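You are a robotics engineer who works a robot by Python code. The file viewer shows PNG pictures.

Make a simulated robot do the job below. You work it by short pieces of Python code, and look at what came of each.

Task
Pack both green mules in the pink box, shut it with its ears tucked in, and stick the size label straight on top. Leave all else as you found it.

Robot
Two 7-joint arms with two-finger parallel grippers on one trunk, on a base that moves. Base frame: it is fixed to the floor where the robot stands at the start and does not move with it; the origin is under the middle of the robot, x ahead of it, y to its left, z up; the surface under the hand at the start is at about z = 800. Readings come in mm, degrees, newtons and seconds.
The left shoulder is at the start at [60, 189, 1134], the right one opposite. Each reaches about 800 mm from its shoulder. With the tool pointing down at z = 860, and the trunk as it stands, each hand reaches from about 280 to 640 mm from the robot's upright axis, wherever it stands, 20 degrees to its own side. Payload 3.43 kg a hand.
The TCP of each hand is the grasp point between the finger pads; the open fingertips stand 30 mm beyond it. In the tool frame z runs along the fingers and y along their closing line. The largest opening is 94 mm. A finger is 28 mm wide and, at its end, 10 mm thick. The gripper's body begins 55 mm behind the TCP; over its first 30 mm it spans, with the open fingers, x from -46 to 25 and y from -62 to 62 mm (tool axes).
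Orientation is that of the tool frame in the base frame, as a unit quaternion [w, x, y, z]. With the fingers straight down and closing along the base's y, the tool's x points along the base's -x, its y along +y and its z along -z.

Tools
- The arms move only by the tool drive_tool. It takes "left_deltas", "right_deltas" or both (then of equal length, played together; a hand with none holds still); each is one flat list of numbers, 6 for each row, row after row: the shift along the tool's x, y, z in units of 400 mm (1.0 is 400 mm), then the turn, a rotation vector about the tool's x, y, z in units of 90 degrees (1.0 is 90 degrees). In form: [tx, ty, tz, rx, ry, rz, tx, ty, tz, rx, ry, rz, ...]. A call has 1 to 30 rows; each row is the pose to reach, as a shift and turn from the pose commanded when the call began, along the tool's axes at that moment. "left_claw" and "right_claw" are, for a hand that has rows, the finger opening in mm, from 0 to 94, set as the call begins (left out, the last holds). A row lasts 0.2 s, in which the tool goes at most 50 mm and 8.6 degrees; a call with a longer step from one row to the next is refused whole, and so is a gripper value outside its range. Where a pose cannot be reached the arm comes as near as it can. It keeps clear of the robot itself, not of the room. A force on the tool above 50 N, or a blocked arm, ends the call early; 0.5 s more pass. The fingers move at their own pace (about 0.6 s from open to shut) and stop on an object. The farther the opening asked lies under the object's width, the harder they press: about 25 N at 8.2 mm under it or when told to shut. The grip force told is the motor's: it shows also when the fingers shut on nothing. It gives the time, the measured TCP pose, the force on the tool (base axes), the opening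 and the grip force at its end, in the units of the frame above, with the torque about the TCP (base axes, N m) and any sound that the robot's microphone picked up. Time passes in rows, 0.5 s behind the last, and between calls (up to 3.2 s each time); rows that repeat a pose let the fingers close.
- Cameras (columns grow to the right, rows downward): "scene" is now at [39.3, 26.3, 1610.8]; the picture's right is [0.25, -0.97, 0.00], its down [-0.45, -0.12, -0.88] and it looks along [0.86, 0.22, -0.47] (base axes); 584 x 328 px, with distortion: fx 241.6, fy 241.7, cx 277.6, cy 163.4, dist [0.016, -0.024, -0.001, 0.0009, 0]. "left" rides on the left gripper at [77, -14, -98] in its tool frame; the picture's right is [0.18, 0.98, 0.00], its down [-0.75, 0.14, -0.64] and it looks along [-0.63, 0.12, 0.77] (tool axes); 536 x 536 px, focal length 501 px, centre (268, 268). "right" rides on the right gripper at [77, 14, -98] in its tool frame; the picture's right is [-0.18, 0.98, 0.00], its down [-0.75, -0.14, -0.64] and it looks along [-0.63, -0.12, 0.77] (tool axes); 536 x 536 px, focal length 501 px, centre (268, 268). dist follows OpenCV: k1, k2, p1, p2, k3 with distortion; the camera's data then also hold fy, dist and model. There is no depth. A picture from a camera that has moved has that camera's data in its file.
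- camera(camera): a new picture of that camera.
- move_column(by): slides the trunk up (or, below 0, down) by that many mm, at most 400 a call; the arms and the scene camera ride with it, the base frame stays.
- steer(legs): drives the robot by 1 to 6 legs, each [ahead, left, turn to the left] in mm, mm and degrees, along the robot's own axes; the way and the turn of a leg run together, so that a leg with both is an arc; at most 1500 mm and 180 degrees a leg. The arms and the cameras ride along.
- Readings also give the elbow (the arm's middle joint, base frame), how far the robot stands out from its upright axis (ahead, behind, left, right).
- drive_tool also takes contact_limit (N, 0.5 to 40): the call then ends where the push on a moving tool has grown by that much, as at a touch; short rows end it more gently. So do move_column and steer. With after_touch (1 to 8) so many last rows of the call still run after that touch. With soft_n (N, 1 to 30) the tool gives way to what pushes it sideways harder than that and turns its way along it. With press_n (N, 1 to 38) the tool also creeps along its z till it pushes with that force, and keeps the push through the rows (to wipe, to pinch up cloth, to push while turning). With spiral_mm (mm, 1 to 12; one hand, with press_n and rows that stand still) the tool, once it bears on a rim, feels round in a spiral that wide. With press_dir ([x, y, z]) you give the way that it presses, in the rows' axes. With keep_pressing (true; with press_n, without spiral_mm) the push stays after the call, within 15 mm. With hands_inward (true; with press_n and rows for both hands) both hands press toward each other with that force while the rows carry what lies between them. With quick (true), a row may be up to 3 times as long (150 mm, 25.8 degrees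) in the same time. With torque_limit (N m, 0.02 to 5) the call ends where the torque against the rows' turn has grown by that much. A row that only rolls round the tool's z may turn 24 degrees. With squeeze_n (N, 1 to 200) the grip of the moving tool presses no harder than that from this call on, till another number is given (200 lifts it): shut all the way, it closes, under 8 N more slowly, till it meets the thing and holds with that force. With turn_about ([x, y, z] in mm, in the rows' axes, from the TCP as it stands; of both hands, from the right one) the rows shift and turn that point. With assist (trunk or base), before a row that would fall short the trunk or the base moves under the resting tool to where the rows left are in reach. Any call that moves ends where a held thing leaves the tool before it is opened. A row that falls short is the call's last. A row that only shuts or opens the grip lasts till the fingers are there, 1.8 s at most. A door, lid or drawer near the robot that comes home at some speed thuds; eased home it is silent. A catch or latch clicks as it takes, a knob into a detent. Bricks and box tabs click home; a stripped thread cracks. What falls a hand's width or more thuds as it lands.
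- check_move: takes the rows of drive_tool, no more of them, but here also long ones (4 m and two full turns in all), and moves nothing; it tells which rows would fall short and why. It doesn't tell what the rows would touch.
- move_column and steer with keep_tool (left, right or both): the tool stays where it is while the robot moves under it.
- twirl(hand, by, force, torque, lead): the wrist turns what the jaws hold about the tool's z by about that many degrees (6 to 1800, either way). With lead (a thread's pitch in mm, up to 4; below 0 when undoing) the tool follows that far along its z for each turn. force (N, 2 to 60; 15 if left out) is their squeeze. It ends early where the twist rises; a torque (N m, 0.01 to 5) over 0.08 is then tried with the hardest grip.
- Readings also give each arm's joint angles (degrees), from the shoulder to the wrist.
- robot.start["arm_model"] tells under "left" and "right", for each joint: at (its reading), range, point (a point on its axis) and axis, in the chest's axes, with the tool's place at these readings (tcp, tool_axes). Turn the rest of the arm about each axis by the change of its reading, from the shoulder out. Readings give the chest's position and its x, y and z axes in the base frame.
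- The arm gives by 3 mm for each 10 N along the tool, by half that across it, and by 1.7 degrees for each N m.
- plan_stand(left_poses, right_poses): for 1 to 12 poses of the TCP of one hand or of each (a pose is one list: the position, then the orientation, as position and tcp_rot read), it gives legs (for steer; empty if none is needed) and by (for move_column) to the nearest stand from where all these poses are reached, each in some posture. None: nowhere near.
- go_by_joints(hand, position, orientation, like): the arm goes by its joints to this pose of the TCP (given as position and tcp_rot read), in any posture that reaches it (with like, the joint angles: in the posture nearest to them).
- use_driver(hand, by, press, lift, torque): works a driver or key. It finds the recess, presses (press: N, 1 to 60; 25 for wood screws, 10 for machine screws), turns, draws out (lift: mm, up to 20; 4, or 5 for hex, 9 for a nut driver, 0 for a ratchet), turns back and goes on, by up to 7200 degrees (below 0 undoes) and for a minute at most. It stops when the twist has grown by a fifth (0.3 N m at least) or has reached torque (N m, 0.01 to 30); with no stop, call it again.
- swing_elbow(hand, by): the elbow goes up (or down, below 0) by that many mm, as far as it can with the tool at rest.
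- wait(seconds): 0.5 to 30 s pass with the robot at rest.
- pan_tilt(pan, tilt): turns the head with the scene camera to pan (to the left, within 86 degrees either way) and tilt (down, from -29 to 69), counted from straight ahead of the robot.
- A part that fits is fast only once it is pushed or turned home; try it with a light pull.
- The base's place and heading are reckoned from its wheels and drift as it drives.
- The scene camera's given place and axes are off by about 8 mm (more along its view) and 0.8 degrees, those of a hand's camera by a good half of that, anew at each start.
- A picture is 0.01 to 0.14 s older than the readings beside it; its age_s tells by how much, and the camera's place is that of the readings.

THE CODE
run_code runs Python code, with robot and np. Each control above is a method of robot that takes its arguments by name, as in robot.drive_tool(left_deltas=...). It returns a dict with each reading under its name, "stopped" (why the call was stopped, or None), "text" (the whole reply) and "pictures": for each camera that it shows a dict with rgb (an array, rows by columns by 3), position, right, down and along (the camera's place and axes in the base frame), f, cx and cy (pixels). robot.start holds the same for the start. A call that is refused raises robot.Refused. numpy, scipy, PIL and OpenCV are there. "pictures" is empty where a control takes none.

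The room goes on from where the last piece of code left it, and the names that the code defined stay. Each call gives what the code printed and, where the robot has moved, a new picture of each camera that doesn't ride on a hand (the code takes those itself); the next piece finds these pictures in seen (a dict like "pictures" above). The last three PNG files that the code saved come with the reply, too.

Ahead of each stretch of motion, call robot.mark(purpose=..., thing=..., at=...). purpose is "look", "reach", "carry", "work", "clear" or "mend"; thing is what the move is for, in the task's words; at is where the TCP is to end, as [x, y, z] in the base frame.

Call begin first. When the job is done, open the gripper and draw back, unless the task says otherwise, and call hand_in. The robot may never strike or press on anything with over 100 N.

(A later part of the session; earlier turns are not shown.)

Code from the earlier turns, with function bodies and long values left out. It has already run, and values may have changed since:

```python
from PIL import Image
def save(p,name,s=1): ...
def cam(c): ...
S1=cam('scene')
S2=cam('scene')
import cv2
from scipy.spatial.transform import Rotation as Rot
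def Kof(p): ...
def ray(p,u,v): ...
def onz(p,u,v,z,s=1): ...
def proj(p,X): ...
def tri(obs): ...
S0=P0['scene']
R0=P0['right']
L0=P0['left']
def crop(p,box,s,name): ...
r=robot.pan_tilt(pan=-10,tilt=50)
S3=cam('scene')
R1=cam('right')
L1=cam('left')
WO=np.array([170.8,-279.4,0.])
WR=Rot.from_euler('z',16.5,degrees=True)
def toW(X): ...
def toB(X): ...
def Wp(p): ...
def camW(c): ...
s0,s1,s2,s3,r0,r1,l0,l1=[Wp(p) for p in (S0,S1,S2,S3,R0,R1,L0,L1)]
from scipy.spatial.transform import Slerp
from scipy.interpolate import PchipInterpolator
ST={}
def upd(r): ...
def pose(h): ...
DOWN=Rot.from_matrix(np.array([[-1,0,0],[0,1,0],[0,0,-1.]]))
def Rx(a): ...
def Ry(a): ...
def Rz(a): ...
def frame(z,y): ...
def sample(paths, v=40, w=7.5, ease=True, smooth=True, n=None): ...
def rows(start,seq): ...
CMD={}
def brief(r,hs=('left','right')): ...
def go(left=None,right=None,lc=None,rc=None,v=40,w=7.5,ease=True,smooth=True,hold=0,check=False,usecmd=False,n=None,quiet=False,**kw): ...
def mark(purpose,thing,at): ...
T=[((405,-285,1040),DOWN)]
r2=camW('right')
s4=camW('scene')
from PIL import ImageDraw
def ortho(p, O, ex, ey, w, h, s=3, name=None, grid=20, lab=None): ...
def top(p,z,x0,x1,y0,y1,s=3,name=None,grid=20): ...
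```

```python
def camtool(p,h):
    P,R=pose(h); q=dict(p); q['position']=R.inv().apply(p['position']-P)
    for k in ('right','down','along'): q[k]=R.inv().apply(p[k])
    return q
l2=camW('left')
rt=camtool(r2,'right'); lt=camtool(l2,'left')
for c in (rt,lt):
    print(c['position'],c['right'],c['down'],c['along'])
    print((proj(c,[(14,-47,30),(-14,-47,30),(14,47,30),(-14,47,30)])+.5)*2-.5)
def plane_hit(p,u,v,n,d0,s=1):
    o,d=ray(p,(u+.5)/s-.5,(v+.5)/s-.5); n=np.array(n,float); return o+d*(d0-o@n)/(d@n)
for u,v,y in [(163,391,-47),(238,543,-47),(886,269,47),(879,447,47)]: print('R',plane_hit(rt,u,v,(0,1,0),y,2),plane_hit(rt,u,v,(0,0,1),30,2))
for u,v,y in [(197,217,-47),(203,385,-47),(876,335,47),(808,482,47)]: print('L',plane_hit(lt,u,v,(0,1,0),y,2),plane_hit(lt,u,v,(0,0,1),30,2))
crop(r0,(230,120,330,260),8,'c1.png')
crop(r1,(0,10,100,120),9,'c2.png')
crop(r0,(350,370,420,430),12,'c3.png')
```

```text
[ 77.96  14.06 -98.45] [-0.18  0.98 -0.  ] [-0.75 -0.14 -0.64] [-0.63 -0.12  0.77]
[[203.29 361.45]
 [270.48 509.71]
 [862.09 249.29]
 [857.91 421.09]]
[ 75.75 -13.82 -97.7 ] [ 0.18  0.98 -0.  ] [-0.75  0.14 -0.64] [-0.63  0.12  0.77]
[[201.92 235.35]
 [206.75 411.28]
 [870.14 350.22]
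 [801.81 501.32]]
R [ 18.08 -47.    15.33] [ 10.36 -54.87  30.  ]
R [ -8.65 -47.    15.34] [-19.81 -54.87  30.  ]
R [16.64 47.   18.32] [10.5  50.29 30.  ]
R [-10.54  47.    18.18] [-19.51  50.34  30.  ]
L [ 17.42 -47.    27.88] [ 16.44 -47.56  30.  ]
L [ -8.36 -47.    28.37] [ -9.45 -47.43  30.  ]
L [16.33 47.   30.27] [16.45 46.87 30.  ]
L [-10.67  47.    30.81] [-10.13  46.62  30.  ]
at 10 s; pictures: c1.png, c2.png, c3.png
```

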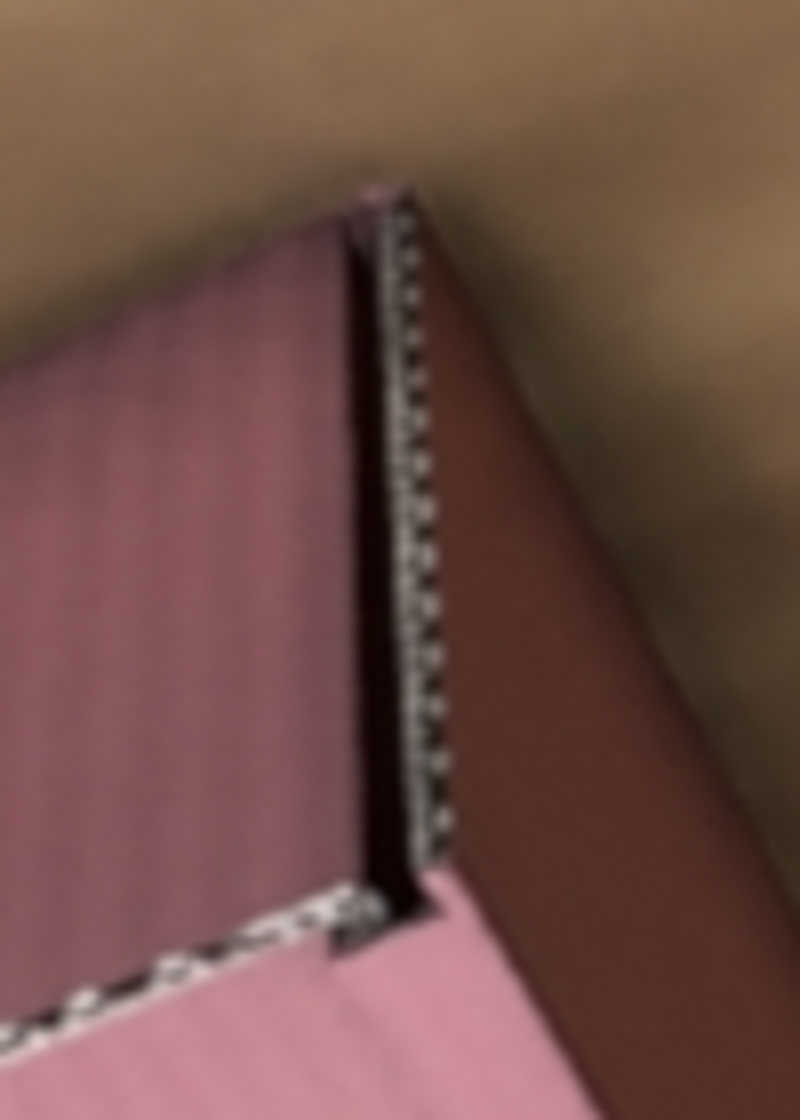

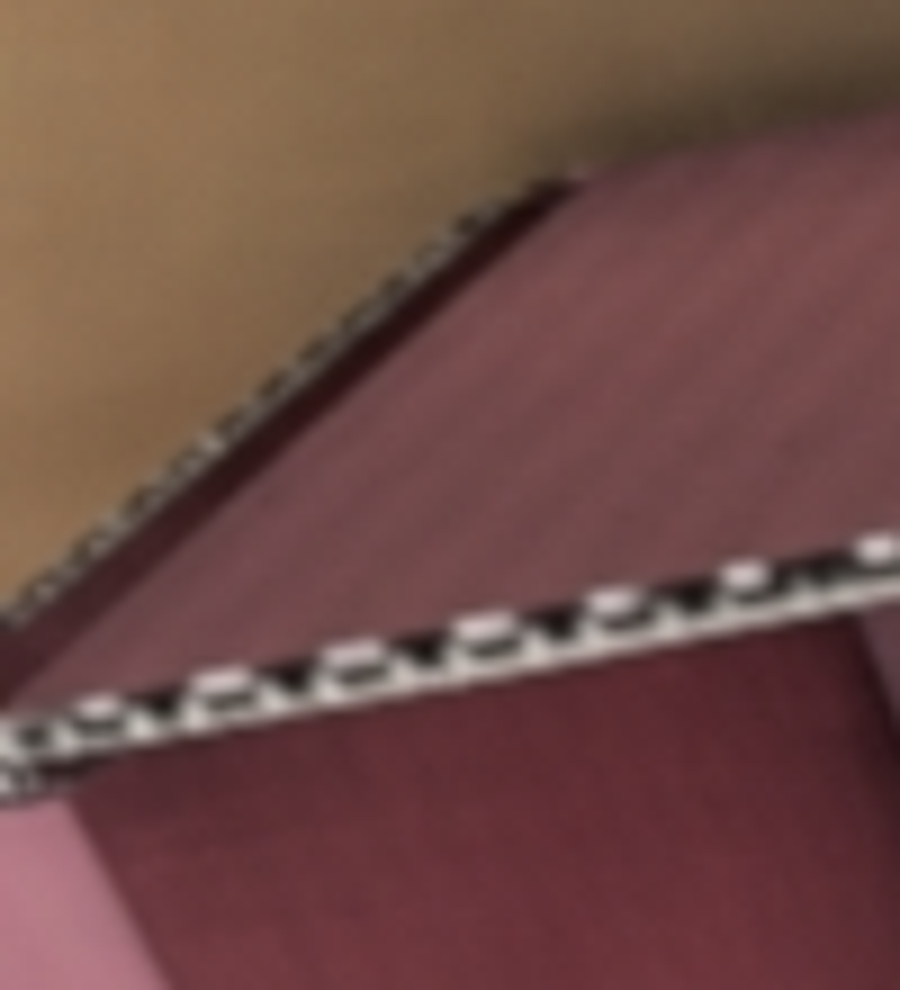

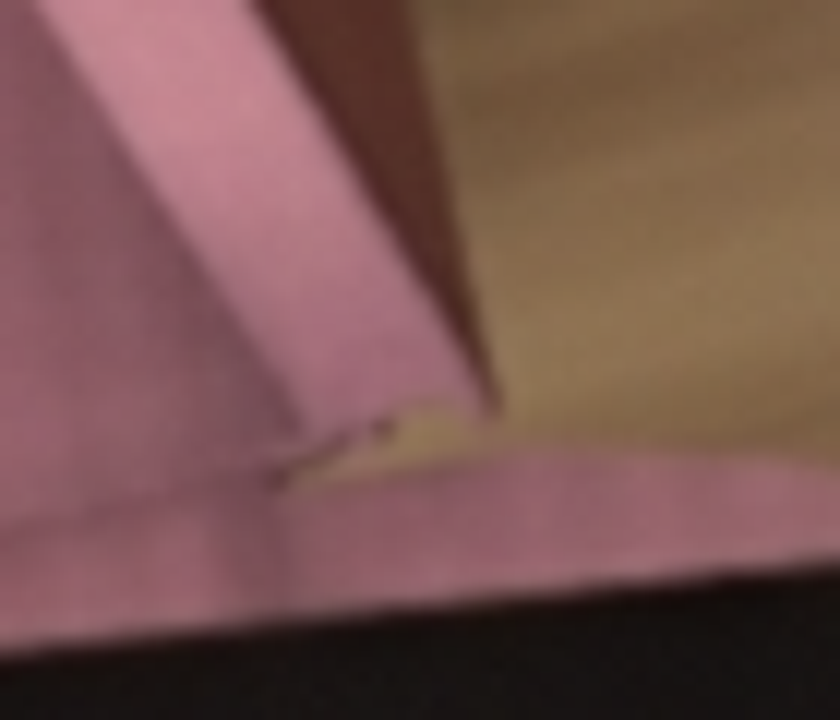

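```python
from scipy.optimize import least_squares
for p in (s0,s1,s2,s3,s4): p['cam']='scene'
for p in (r0,r1,r2,rt): p['cam']='right'
for p in (l0,l1,l2,lt): p['cam']='left'
for p in (s0,s1,s2,r0,l0): p['g0']=True
CAL={c:np.zeros(6) for c in ('scene','left','right')}; DR=np.zeros(3)
def corr(p,CAL_=None,DR_=None):
    CAL_=CAL if CAL_ is None else CAL_; DR_=DR if DR_ is None else DR_
    c=CAL_[p['cam']]; M=np.stack([p['right'],p['down'],p['along']],1)
    pos=p['position']+M@c[:3]; M=M@Rot.from_rotvec(np.radians(c[3:])).as_matrix()
    if p.get('g0'):
        G=Rz(DR_[2]).as_matrix(); pos=G@pos+np.r_[DR_[:2],0]; M=G@M
    q=dict(p); q.update(position=pos,right=M[:,0],down=M[:,1],along=M[:,2]); return q
def px(u,v,s,ox=0,oy=0): return np.array([(u+.5)/s-.5+ox,(v+.5)/s-.5+oy])
B0=dict(x=403,y=0,yaw=0,tz=800,W=152,D=203,H=116,tw=12,lid=90,LW=138,LL=203,FW=147,FH=115,EL=110,flap=0)
def bx(B,p): return Rz(B['yaw']).apply(p)+np.array([B['x'],B['y'],B['tz']])
def lidpt(B,s,y,t=0):
    a=np.radians(B['lid']); f=np.radians(B['lid']-B['flap'])
    return bx(B,[B['D']-s*np.cos(a)-t*np.cos(f),y,B['H']+s*np.sin(a)+t*np.sin(f)])
c6=lambda u,v:px(u,v,6,130,60)
MOD=[ # (fn, pic, pixel, sigma)
 (lambda B:bx(B,[0,B['W'],0]),r0,px(412,190,8,230,120),1),
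 (lambda B:bx(B,[0,B['W'],B['H']]),r0,px(455,868,8,230,120),1),
 (lambda B:bx(B,[B['D']-2,B['W'],B['H']]),r0,px(492,408,12,350,370),1.5),
 (lambda B:bx(B,[B['D']-2,B['W']-B['tw'],B['H']]),r0,px(315,440,12,350,370),1.5),
 (lambda B:bx(B,[B['D']-2,-B['W']+B['tw'],3]),r0,px(257,777,2),1),
 (lambda B:bx(B,[B['D']-2,-B['W']+B['tw'],3]),r1,px(329,513,2),1),
 (lambda B:bx(B,[0,-B['W'],0]),r1,px(528,178,9,0,10),1.5),
 (lambda B:bx(B,[B['D']-2,-B['W']+B['tw'],B['H']]),r1,px(281,703,2),1.5),
 (lambda B:bx(B,[B['D']-2,-B['W'],B['H']]),r1,px(254,706,2),1.5),
 (lambda B:bx(B,[5,-B['W']+B['tw'],B['H']]),r1,px(65,795,9,0,10),1.5),
 (lambda B:bx(B,[0,B['W'],0]),s4,c6(455,1030),.7),
 (lambda B:bx(B,[0,-B['W'],0]),s4,c6(1002,945),.7),
 (lambda B:bx(B,[0,B['W'],B['H']]),s4,c6(402,932),.7),
 (lambda B:bx(B,[0,-B['W'],B['H']]),s4,c6(1016,840),.7),
 (lambda B:bx(B,[B['D']-2,-B['W']+B['tw'],3]),s4,c6(914,683),.7),
 (lambda B:bx(B,[B['D']-2,B['W']-B['tw'],3]),s4,c6(483,742),.7),
 (lambda B:bx(B,[B['D']-2,-B['W'],B['H']]),s4,c6(941,566),.7),
 (lambda B:bx(B,[0,B['W'],0]),s2,px(1224,729,3),.7),
 (lambda B:bx(B,[0,-B['W'],0]),s2,px(1545,871,3),.7),
 (lambda B:bx(B,[0,-B['W'],B['H']]),s2,px(1635,838,3),.7),
 (lambda B:bx(B,[0,B['W'],0]),s1,px(641,619,3),.7),
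 (lambda B:bx(B,[0,B['W'],0]),s0,px(981,972,3),.7),
 (lambda B:lidpt(B,B['LL'],B['LW']),s4,c6(350,362),.7),
 (lambda B:lidpt(B,B['LL'],-B['LW']),s4,c6(916,294),.7),
 (lambda B:lidpt(B,B['LL'],B['FW'],B['FH']),s4,c6(240,140),.7),
 (lambda B:lidpt(B,B['LL'],-B['FW'],B['FH']),s4,c6(945,75),.7),
 (lambda B:lidpt(B,B['LL'],B['FW'],B['FH']),s0,px(981,521,3),.7),
 (lambda B:lidpt(B,B['LL'],-B['FW'],B['FH']),s0,px(1268,517,3),.7),
 (lambda B:lidpt(B,B['LL'],B['FW'],B['FH']),s1,px(422,220,3),.7),
 (lambda B:lidpt(B,B['LL'],-B['FW'],B['FH']),s1,px(706,118,3),.7),
 (lambda B:lidpt(B,B['LL'],B['FW'],B['FH']),s2,px(1497,295,3),.7),
]
for p,L in ((rt,[(163,391,1,-1),(238,543,-1,-1),(886,269,1,1),(879,447,-1,1)]),(lt,[(197,217,1,-1),(203,385,-1,-1),(876,335,1,1),(808,482,-1,1)])):
    for u,v,a,b in L: MOD.append(((lambda B,a=a,b=b:np.array([13.3*a,47.05*b,30])),p,px(u,v,2),1))
FREE={
 'screw':[(l0,195,145,2),(l1,789,178,2),(s1,398,818,3),(s2,948,635,3),(s4,321,774,3)],
 'corner':[(l0,165,120,2),(l1,771,146,2),(s1,411,820,3),(s2,950,645,3),(s4,331,783,3)],
 'pin1':[(l0,417,492,2),(l1,791,537,2)],'pin2':[(l0,440,587,2),(l1,751,626,2)],
 '38a':[(s4,965,617,3),(r2,674,111,2),(s2,1649,888,3)],'38b':[(s4,1067,604,3),(r2,283,173,2)],
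 'buckle':[(s4,928,505,3),(r2,741,533,2),(s2,1648,741,3)],
 'hole':[(s2,1184,584,3),(s0,893,829,3),(r0,874,530,2),(s4,548,580,3)],
 'labFL':[(s0,760,705,3),(s1,306,529,3),(s2,1095,421,3),(s4,416,467,3)],
 'labBL':[(s0,760,646,3),(s1,274,477,3),(s2,1113,367,3),(s4,427,403,3)],
 'dispFL':[(s0,748,723,3),(s1,312,555,3),(s2,1075,435,3),(s4,427,485,3)],
 'eartip':[(s0,873,608,3),(s1,353,363,3),(s2,1286,358,3),(s4,426,363,3)],
}
LINES=[(r2,px(1003,0,2),lambda B:(bx(B,[0,-B['W'],0]),bx(B,[100,-B['W'],0]))),(r2,px(976,260,2),lambda B:(bx(B,[0,-B['W'],0]),bx(B,[100,-B['W'],0]))),
 (r1,px(980,265,2),lambda B:(bx(B,[0,B['W']-B['tw'],3]),bx(B,[100,B['W']-B['tw'],3]))),(r1,px(998,60,2),lambda B:(bx(B,[0,B['W']-B['tw'],3]),bx(B,[100,B['W']-B['tw'],3]))),
 (r1,px(876,431,2),lambda B:(bx(B,[B['D']-2,0,3]),bx(B,[B['D']-2,100,3])))]
def BA():
    global CAL,DR,BX,PT
    keys=list(B0); fk=list(FREE)
    x0=np.r_[np.zeros(21),[B0[k] for k in keys],np.concatenate([tri(FREE[k])[0] for k in fk])]
    def un(x):
        return {c:x[6*i:6*i+6] for i,c in enumerate(('scene','left','right'))},x[18:21],dict(zip(keys,x[21:21+len(keys)])),dict(zip(fk,x[21+len(keys):].reshape(-1,3)))
    def res(x):
        C,D,B,F=un(x); o=[]; cc={}
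        def cp(p):
            if id(p) not in cc: cc[id(p)]=corr(p,C,D)
            return cc[id(p)]
        for fn,p,uv,sg in MOD: o+=list((proj(cp(p),fn(B))[0]-uv)/sg)
        for k in fk:
            for p,u,v,s in FREE[k]: o+=list((proj(cp(p),F[k])[0]-px(u,v,s))/(.7 if p['cam']=='scene' else 1))
        for p,uv,fn in LINES:
            a,b=proj(cp(p),fn(B)); t=(b-a)/np.linalg.norm(b-a); o.append((uv-a)@[t[1],-t[0]])
        o+=list(C['scene']/[6,6,14,.6,.6,.6])+list(C['left']/[4,4,8,.4,.4,.4])+list(C['right']/[4,4,8,.4,.4,.4])+list(D/[5,5,.5])
        o+=[(B['tz']-800)/8,B['flap']/5,(B['LL']-B['D'])/3]
        return np.array(o)
    s=least_squares(res,x0,loss='soft_l1',f_scale=1.5)
    CAL,DR,BX,PT=un(s.x)
    print('rms',np.sqrt(np.mean(s.fun**2)),'max',np.abs(s.fun).max(),np.argmax(np.abs(s.fun))//2);print(CAL,DR);print({k:round(float(v),1) for k,v in BX.items()});print(PT)
BA()
```

```text
rms 0.6542646377893115 max 2.4705264675232574 82
{'scene': array([ 5.72,  3.39, 17.63, -0.11, -0.16, -0.09]), 'left': array([ 0.16,  3.17,  2.28,  0.26, -0.1 , -0.14]), 'right': array([ 0.39, -5.22, 12.82,  0.15,  0.32,  0.1 ])} [ 1.25 -0.47 -0.08]
{'x': 403.7, 'y': 4.7, 'yaw': -0.2, 'tz': 800.6, 'W': 151.3, 'D': 196.9, 'H': 114.6, 'tw': 12.5, 'lid': 90.0, 'LW': 136.0, 'LL': 196.9, 'FW': 147.2, 'FH': 115.6, 'EL': -323.3, 'flap': -0.4}
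{'screw': array([366.19, 452.8 , 808.76]), 'corner': array([358.48, 444.51, 804.89]), 'pin1': array([504.42, 501.23, 819.21]), 'pin2': array([557.22, 501.66, 818.43]), '38a': array([ 433.28, -245.22,  805.64]), '38b': array([ 431.18, -372.31,  799.74]), 'buckle': array([ 584.16, -237.12,  832.41]), 'hole': array([548.21, 230.97, 834.36]), 'labFL': array([722.54, 398.06, 872.33]), 'labBL': array([841.89, 404.73, 871.51]), 'dispFL': array([755.28, 418.51, 804.22]), 'eartip': array([ 597.78,  259.08, 1126.74])}
at 10 s; pictures: none, as the robot has not moved
```

```python
def camC(c):
    p=camW(c); p['cam']=c; q=corr(p); q['raw']=p; return q
top(corr(r2),808,380,680,-430,-170,4,'o1.png',10)
ortho(corr(s4),(599,280,1260),(0,-1,0),(0,0,-1),560,360,2.5,'o2.png',20)
```

```text
at 10 s; pictures: o1.png, o2.png
```

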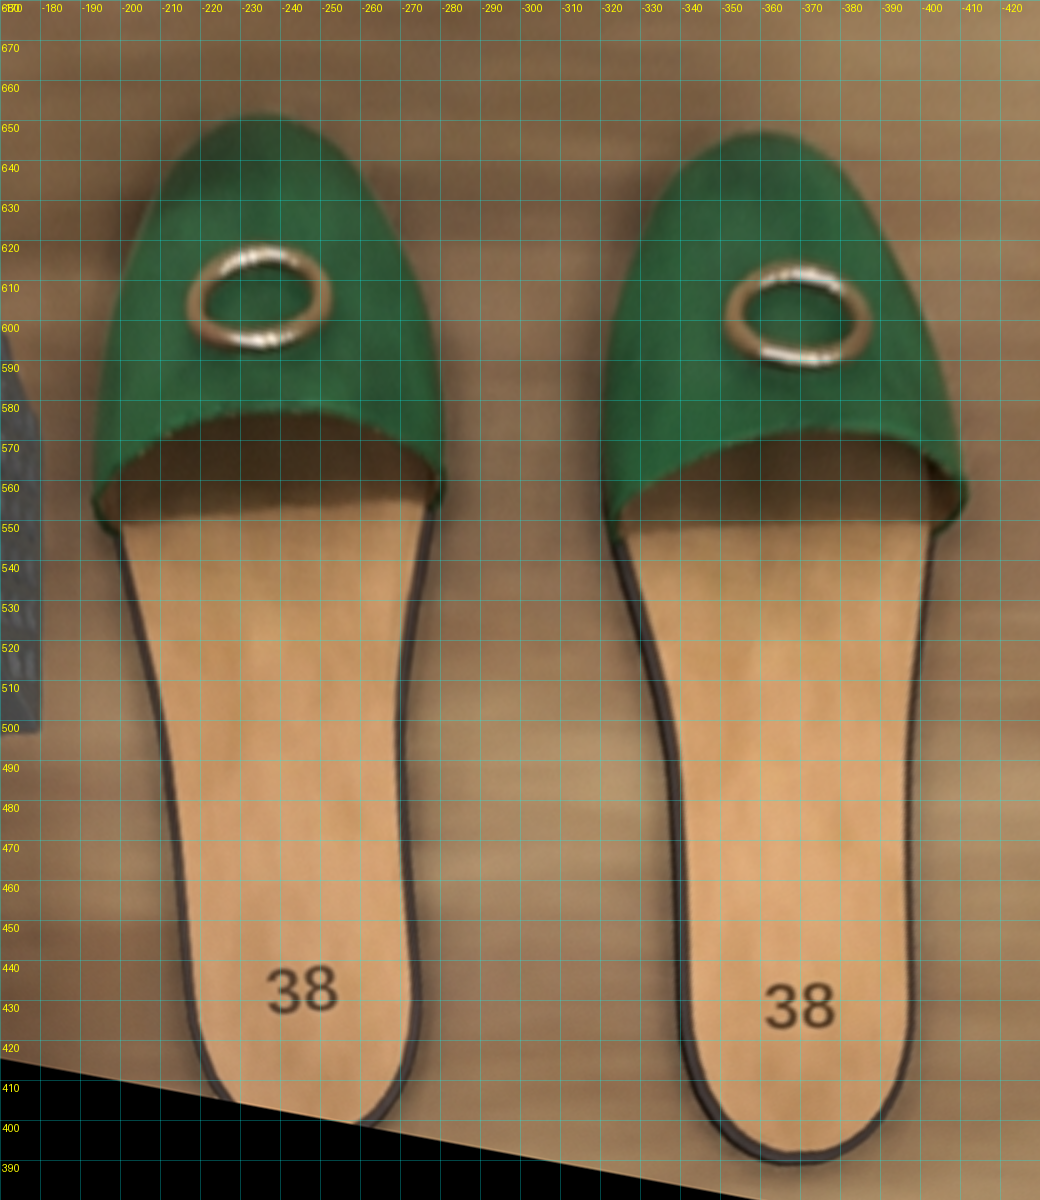

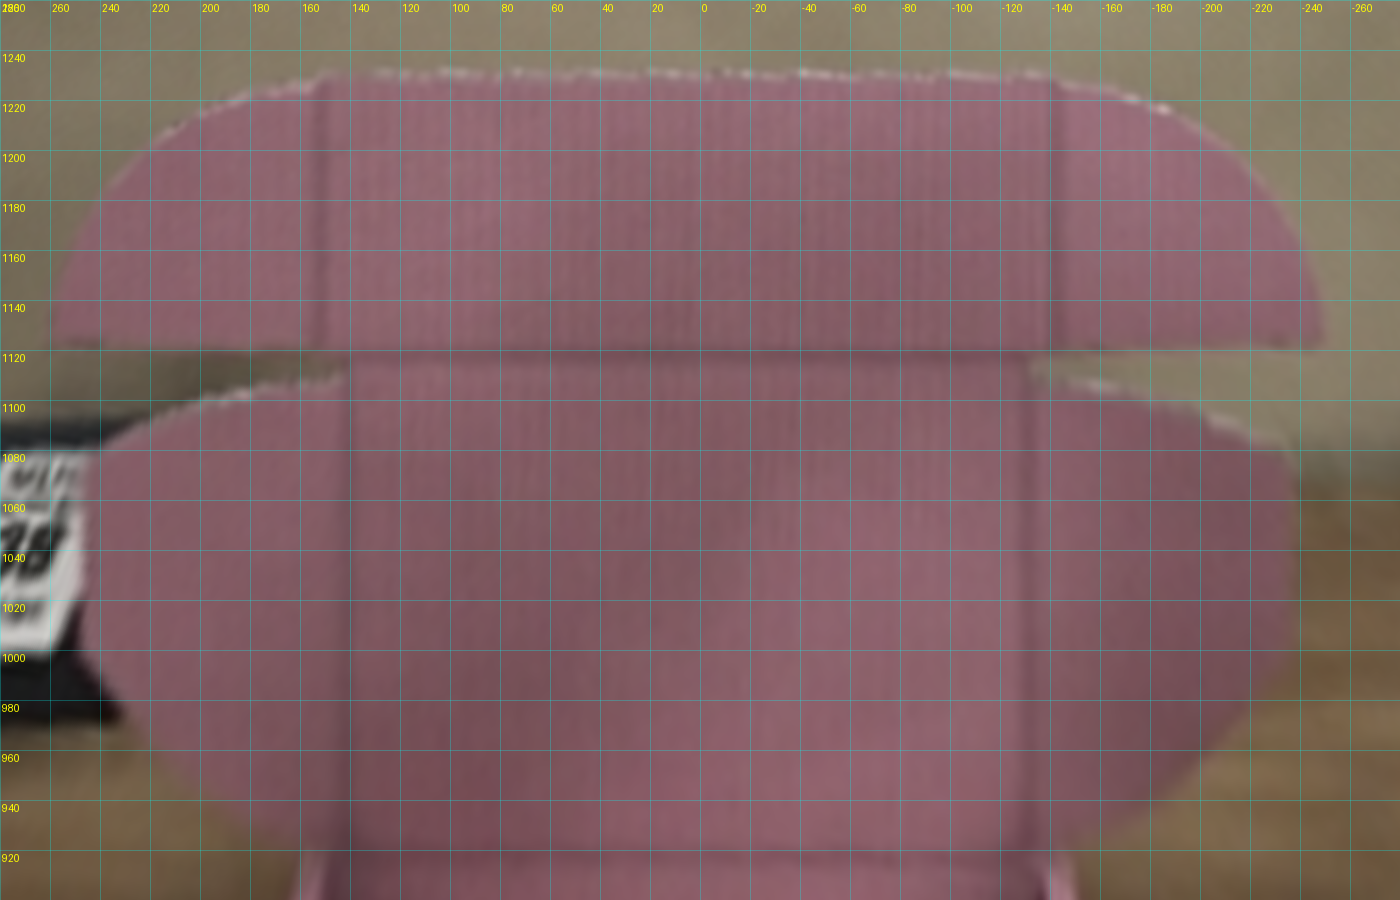

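```python
G1=Rz(5)*DOWN
for P,R in [((548,-27,838),Ry(-7)*Rz(92.5)*DOWN),((457,-27,838),Ry(7)*Rz(92.5)*DOWN),((485,-368.5,832),DOWN),((490,-241,832),G1)]:
    go(right=[(P,R)],check=True)
mark('reach','left green mule',(490,-240.7,832))
go(right=[((478,-247,940),G1),((490,-240.7,862),G1)],rc=80)
r3=camC('right'); save(r3,'right.png',2)
top(r3,808,400,640,-310,-170,5,'o1.png',10)
```

```text
14 rows; every row is in reach
14 rows; every row is in reach
8 rows; every row is in reach
8 rows; every row is in reach
t 12.0 stopped: None
right p [ 488.7 -240.9  861. ] z [-0.    0.01 -1.  ] y [-0.09  1.    0.01] F [0.3 0.2 0.4] T [ 0.02 -0.05 -0.01] open 79.8 grip 0.0 q [7.4, 43.8, 20.9, 85.8, 0.8, 29.5, -13.4]
  >> right joints allow a turn about the tool's z of: [180.0, -160.0]
at 12 s; pictures: scene, right.png, o1.png
```

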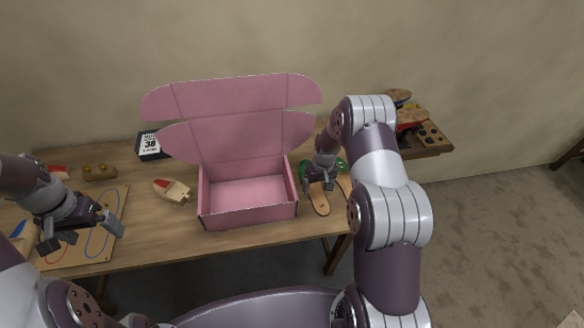

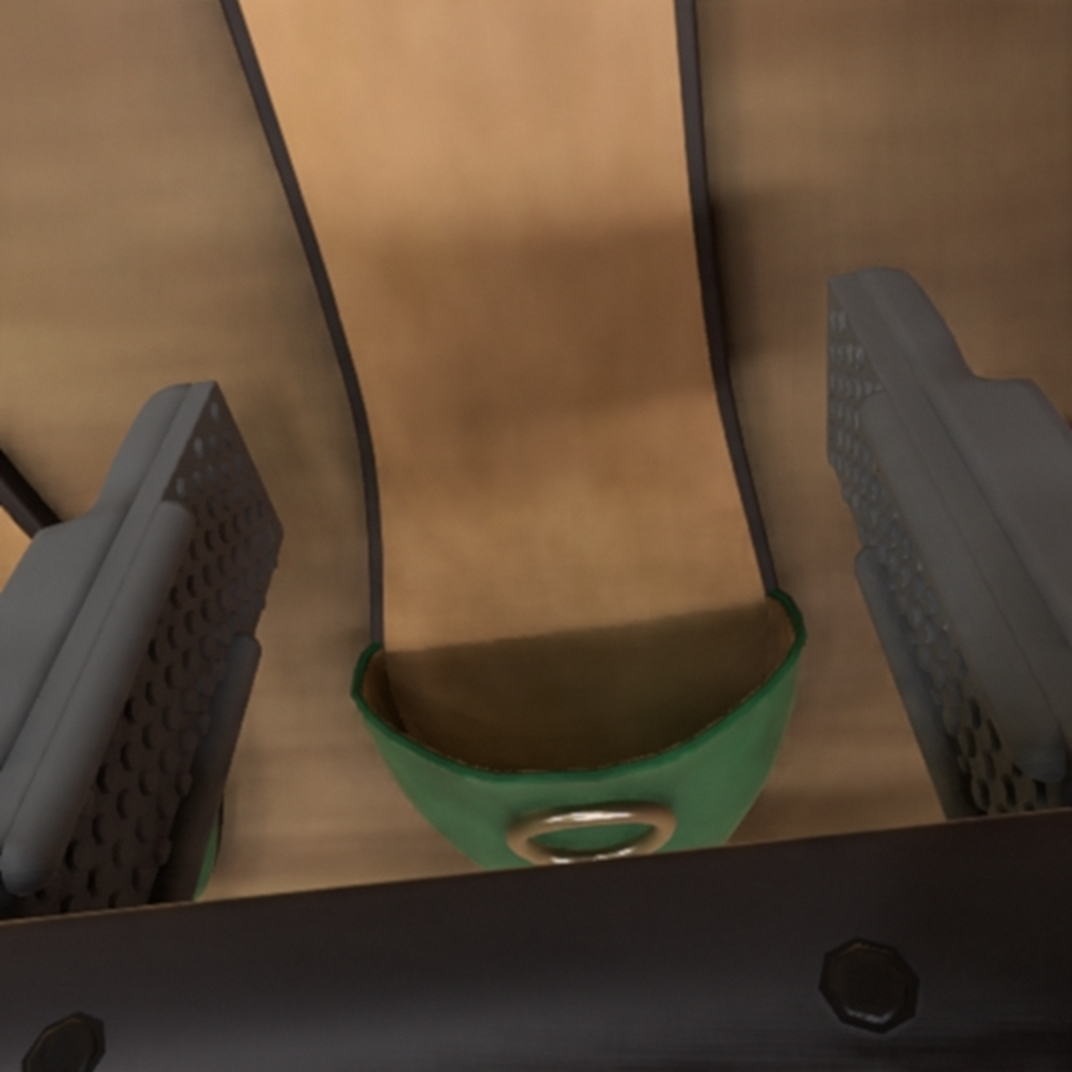

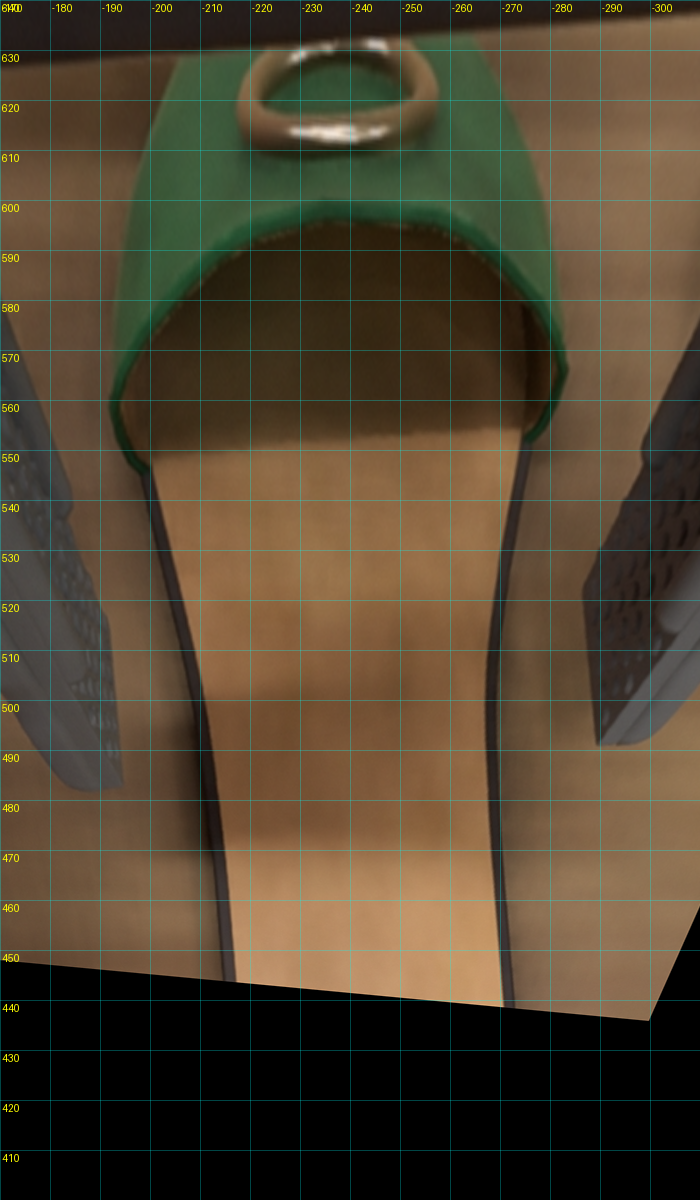

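```python
r=go(right=[((490,-240,831.5),G1)],v=8,contact_limit=4)
```

```text
t 13.7 stopped: None
right p [ 490.5 -241.2  831.5] z [ 0. -0. -1.] y [-0.09  1.   -0.  ] F [ 0.3  0.2 -0.7] T [-0.03  0.04  0.  ] open 79.8 grip 0.0 q [7.0, 47.9, 21.9, 83.3, -0.5, 26.6, -11.9]
  >> right joints allow a turn about the tool's z of: [180.0, -160.0]
at 14 s; pictures: scene
```

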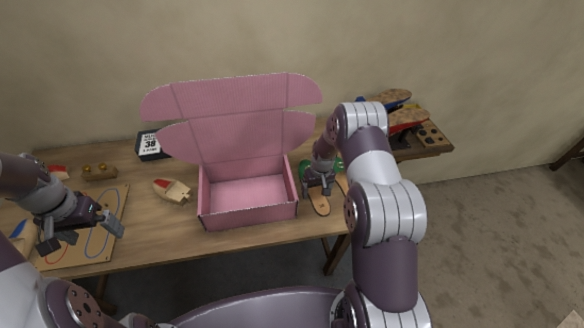

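```python
def grip(h,mm,n=1,**kw):
    r=upd(robot.drive_tool(**{h+'_deltas':[0.]*6*n,h+'_claw':mm},**kw)); brief(r,(h,)); return r
r=grip('right',45)
r4=camC('right'); save(r4,'c1.png',2)
if 50<ST['right_opening']<66:
    mark('carry','left green mule',(455,-27,836))
    go(right=[((486,-243,880),G1),((455,-250,975),Rz(12)*DOWN)])
    r5=camC('right'); save(r5,'right.png',2)
```

```text
t 14.3 stopped: None
right p [ 490.5 -240.8  831.6] z [ 0.01 -0.   -1.  ] y [-0.08  1.   -0.01] F [ 0.4 -0.2 -0.4] T [-0.07 -0.05  0.02] open 67.4 grip 24.4 q [6.9, 47.8, 21.9, 83.3, -0.6, 26.6, -11.3]
  >> right joints allow a turn about the tool's z of: [180.0, -160.0]
at 14 s; pictures: scene, c1.png
```

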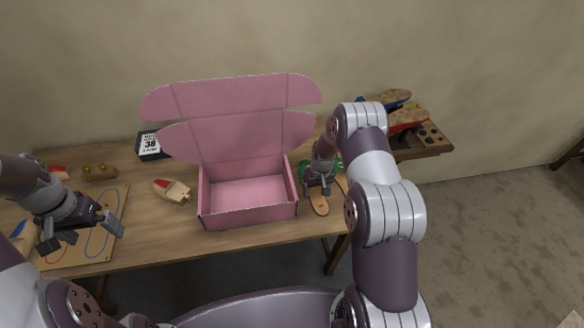

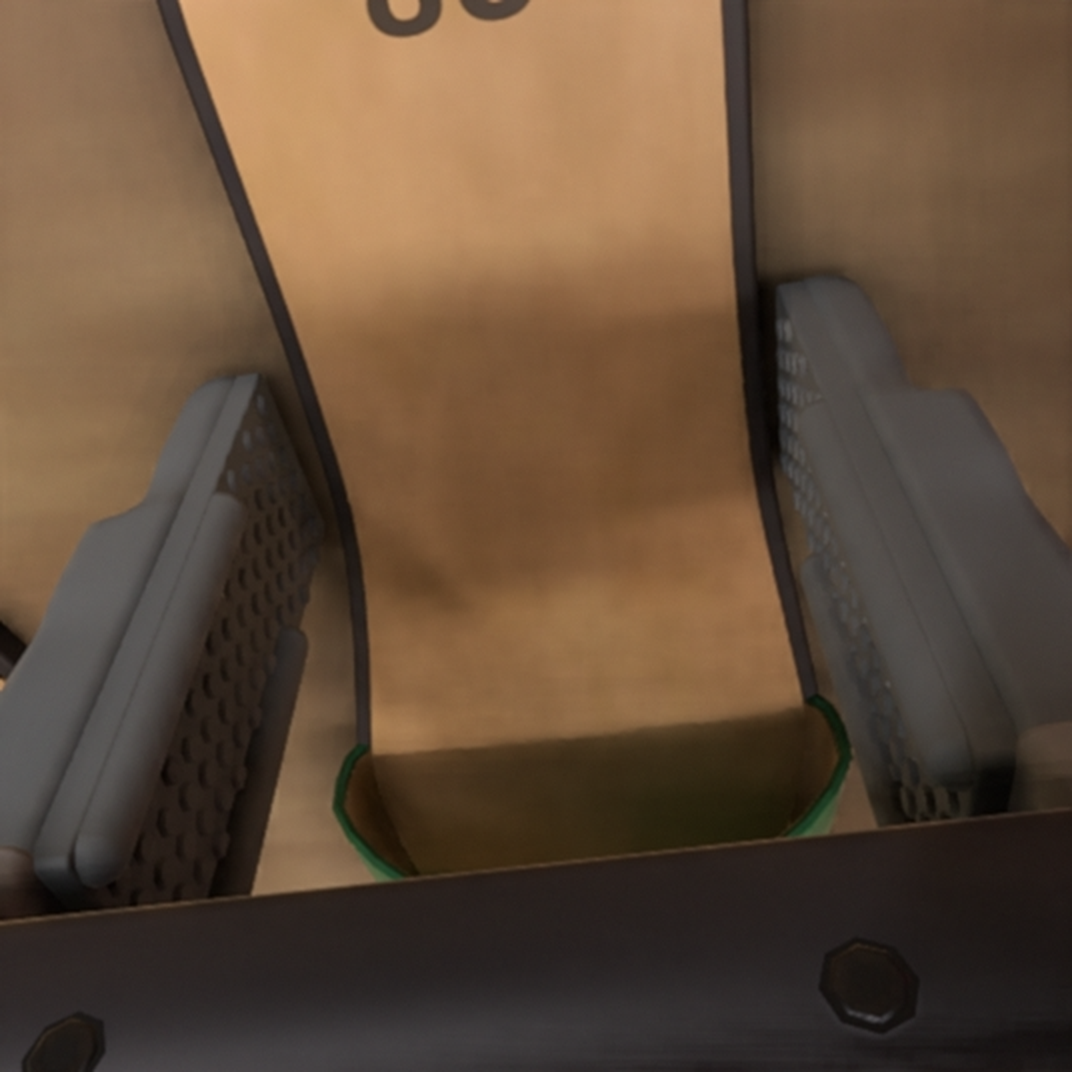

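```python
rtc=corr(rt)
print([plane_hit(rtc,u,v,(1,0,0),13.3,2).round(1) for u,v in [(778,287),(850,283),(905,388),(970,393),(1030,495),(1072,550)]])
print([plane_hit(rtc,u,v,(1,0,0),13.3,2).round(1) for u,v in [(262,374),(205,383),(145,500),(92,525),(45,620),(0,690)]])
mark('carry','left green mule',(458,-27,836))
go(right=[((486,-243,885),G1),((465,-225,975),Rz(20)*DOWN),((480,-110,990),Rz(62)*DOWN),((478,-27,968),Rz(92.5)*DOWN)])
r5=camC('right'); save(r5,'right.png',2)
s5=camC('scene'); crop(s5,(130,60,390,245),6,'c1.png')
```

```text
[array([13.3, 34. , 30.3]), array([13.3, 42.3, 28.2]), array([13.3, 41.9,  3.9]), array([13.3, 47.6,  1.3]), array([ 13.3,  47.2, -15.6]), array([ 13.3,  47.7, -23.1])]
[array([ 13.3, -33.4,  30.2]), array([ 13.3, -41.4,  30.4]), array([ 13.3, -41.9,   5.1]), array([ 13.3, -47.2,   1.8]), array([ 13.3, -46.8, -13.3]), array([ 13.3, -47.7, -22.4])]
t 18.3 stopped: None
right p [477.8 -26.2 967.8] z [-0.  0. -1.] y [-1.   -0.05  0.  ] F [-0.8 -0.3 -1.9] T [-0.12 -0.01 -0.04] open 67.1 grip 24.8 q [-20.9, 33.8, 15.8, 85.9, 0.2, 44.5, -72.2]
  >> right joints allow a turn about the tool's z of: [240.0, -100.0]
at 18 s; pictures: scene, right.png, c1.png
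```

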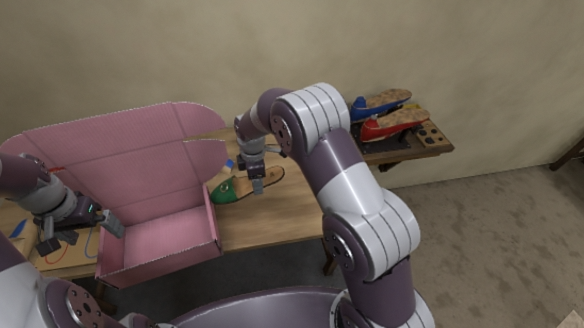

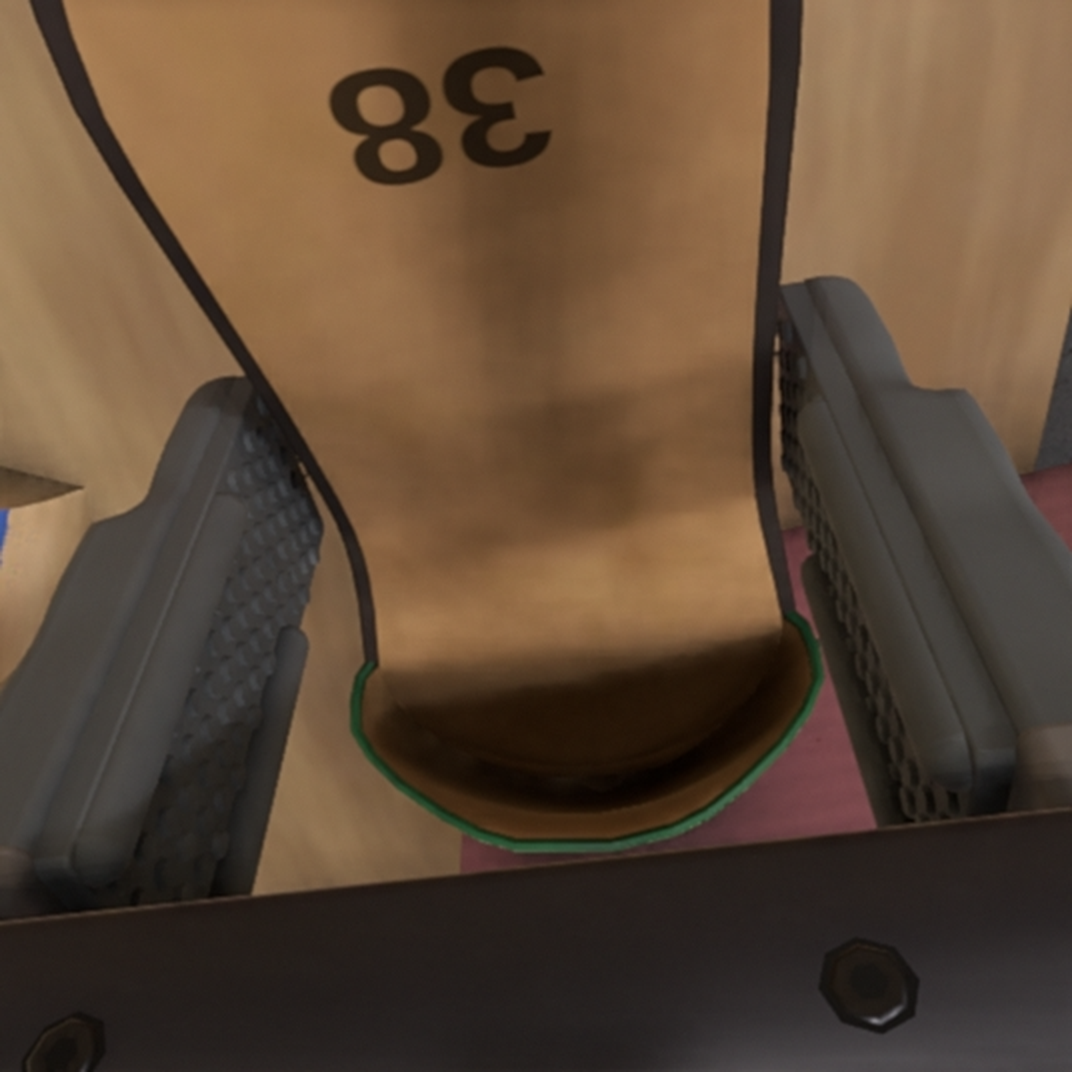

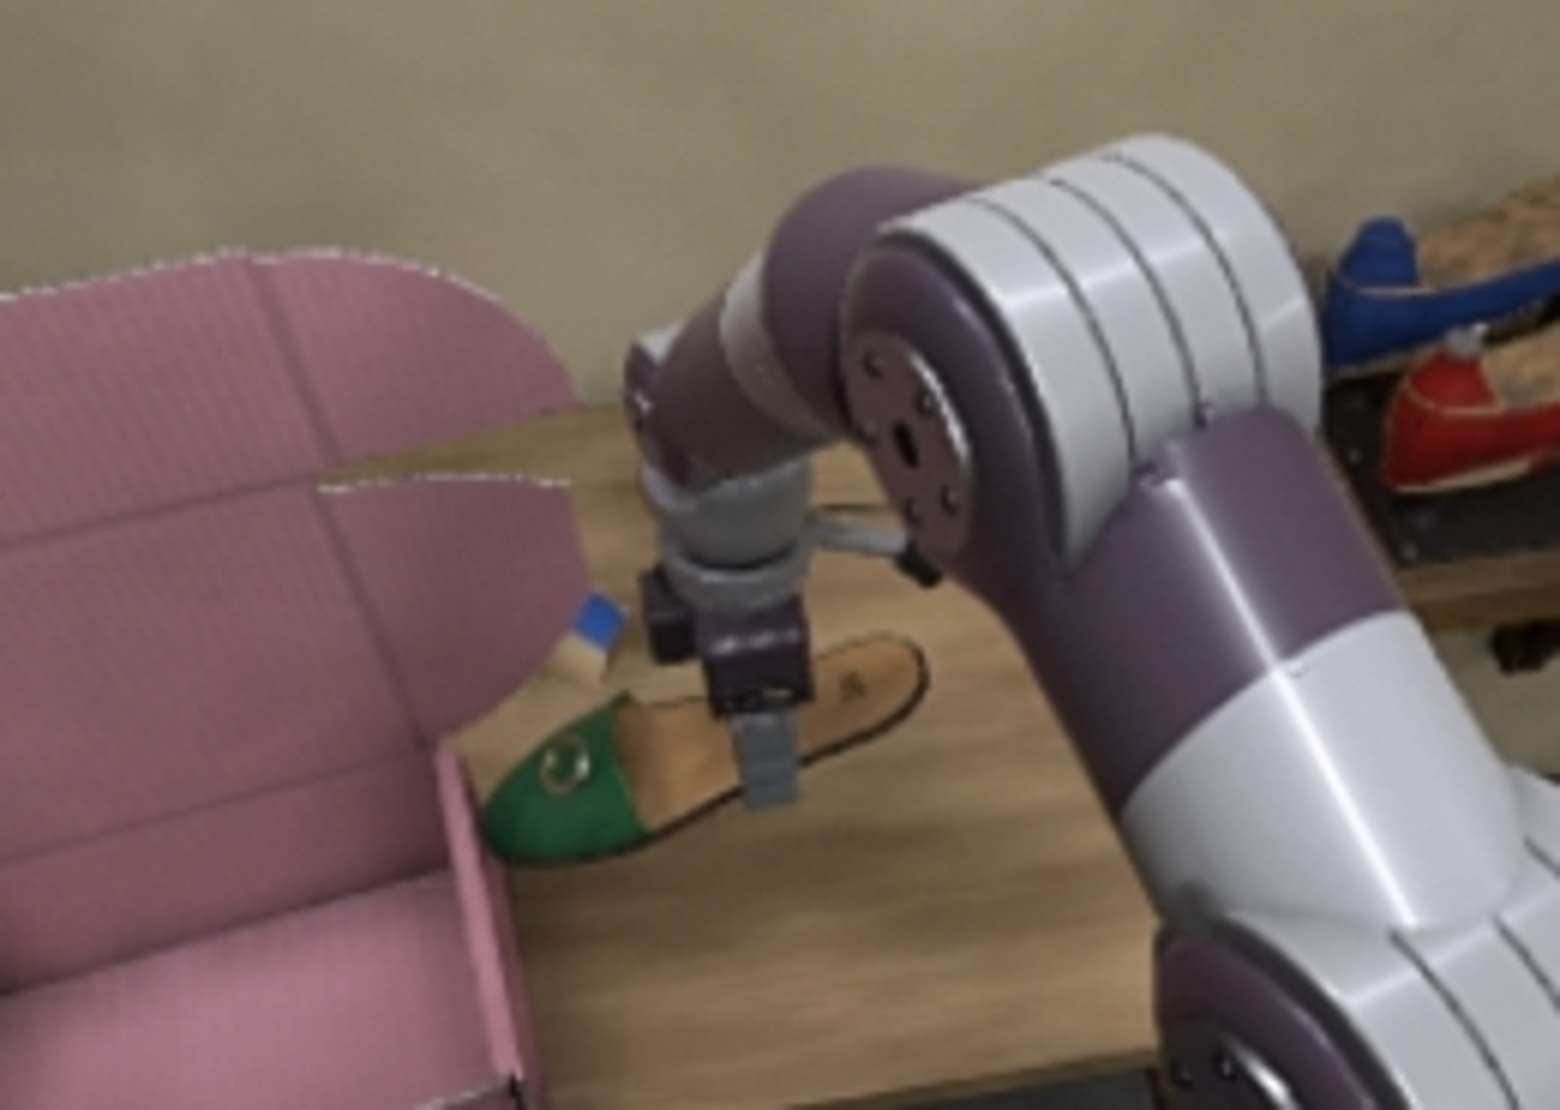

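```python
l3=camC('left'); save(l3,'left.png',2)
save(s5,'s5.png',3)
mark('look','pink box',pose('right')[0])
upd(robot.pan_tilt(pan=25,tilt=52))
s6=camC('scene'); save(s6,'s6.png',3)
brief(ST|{'text':''})
```

```text
t 19.7 stopped: None
left p [ 334.3  362.4 1039.2] z [-0. -0. -1.] y [ 0.  1. -0.] F [-0.1 -1.   0.1] T [ 0.01  0.04 -0.04] open 94.2 grip 0.1 q [32.0, 6.8, 16.9, 114.0, 0.0, 42.2, -32.0]
right p [478.  -25.8 967.4] z [-0.  0. -1.] y [-1.   -0.05  0.  ] F [ 0.4  0.4 -0.7] T [-0.11  0.02  0.04] open 67.1 grip 24.8 q [-20.9, 33.9, 15.8, 85.8, 0.2, 44.5, -72.0]
  >>
at 20 s; pictures: scene, left.png, s5.png, s6.png
```

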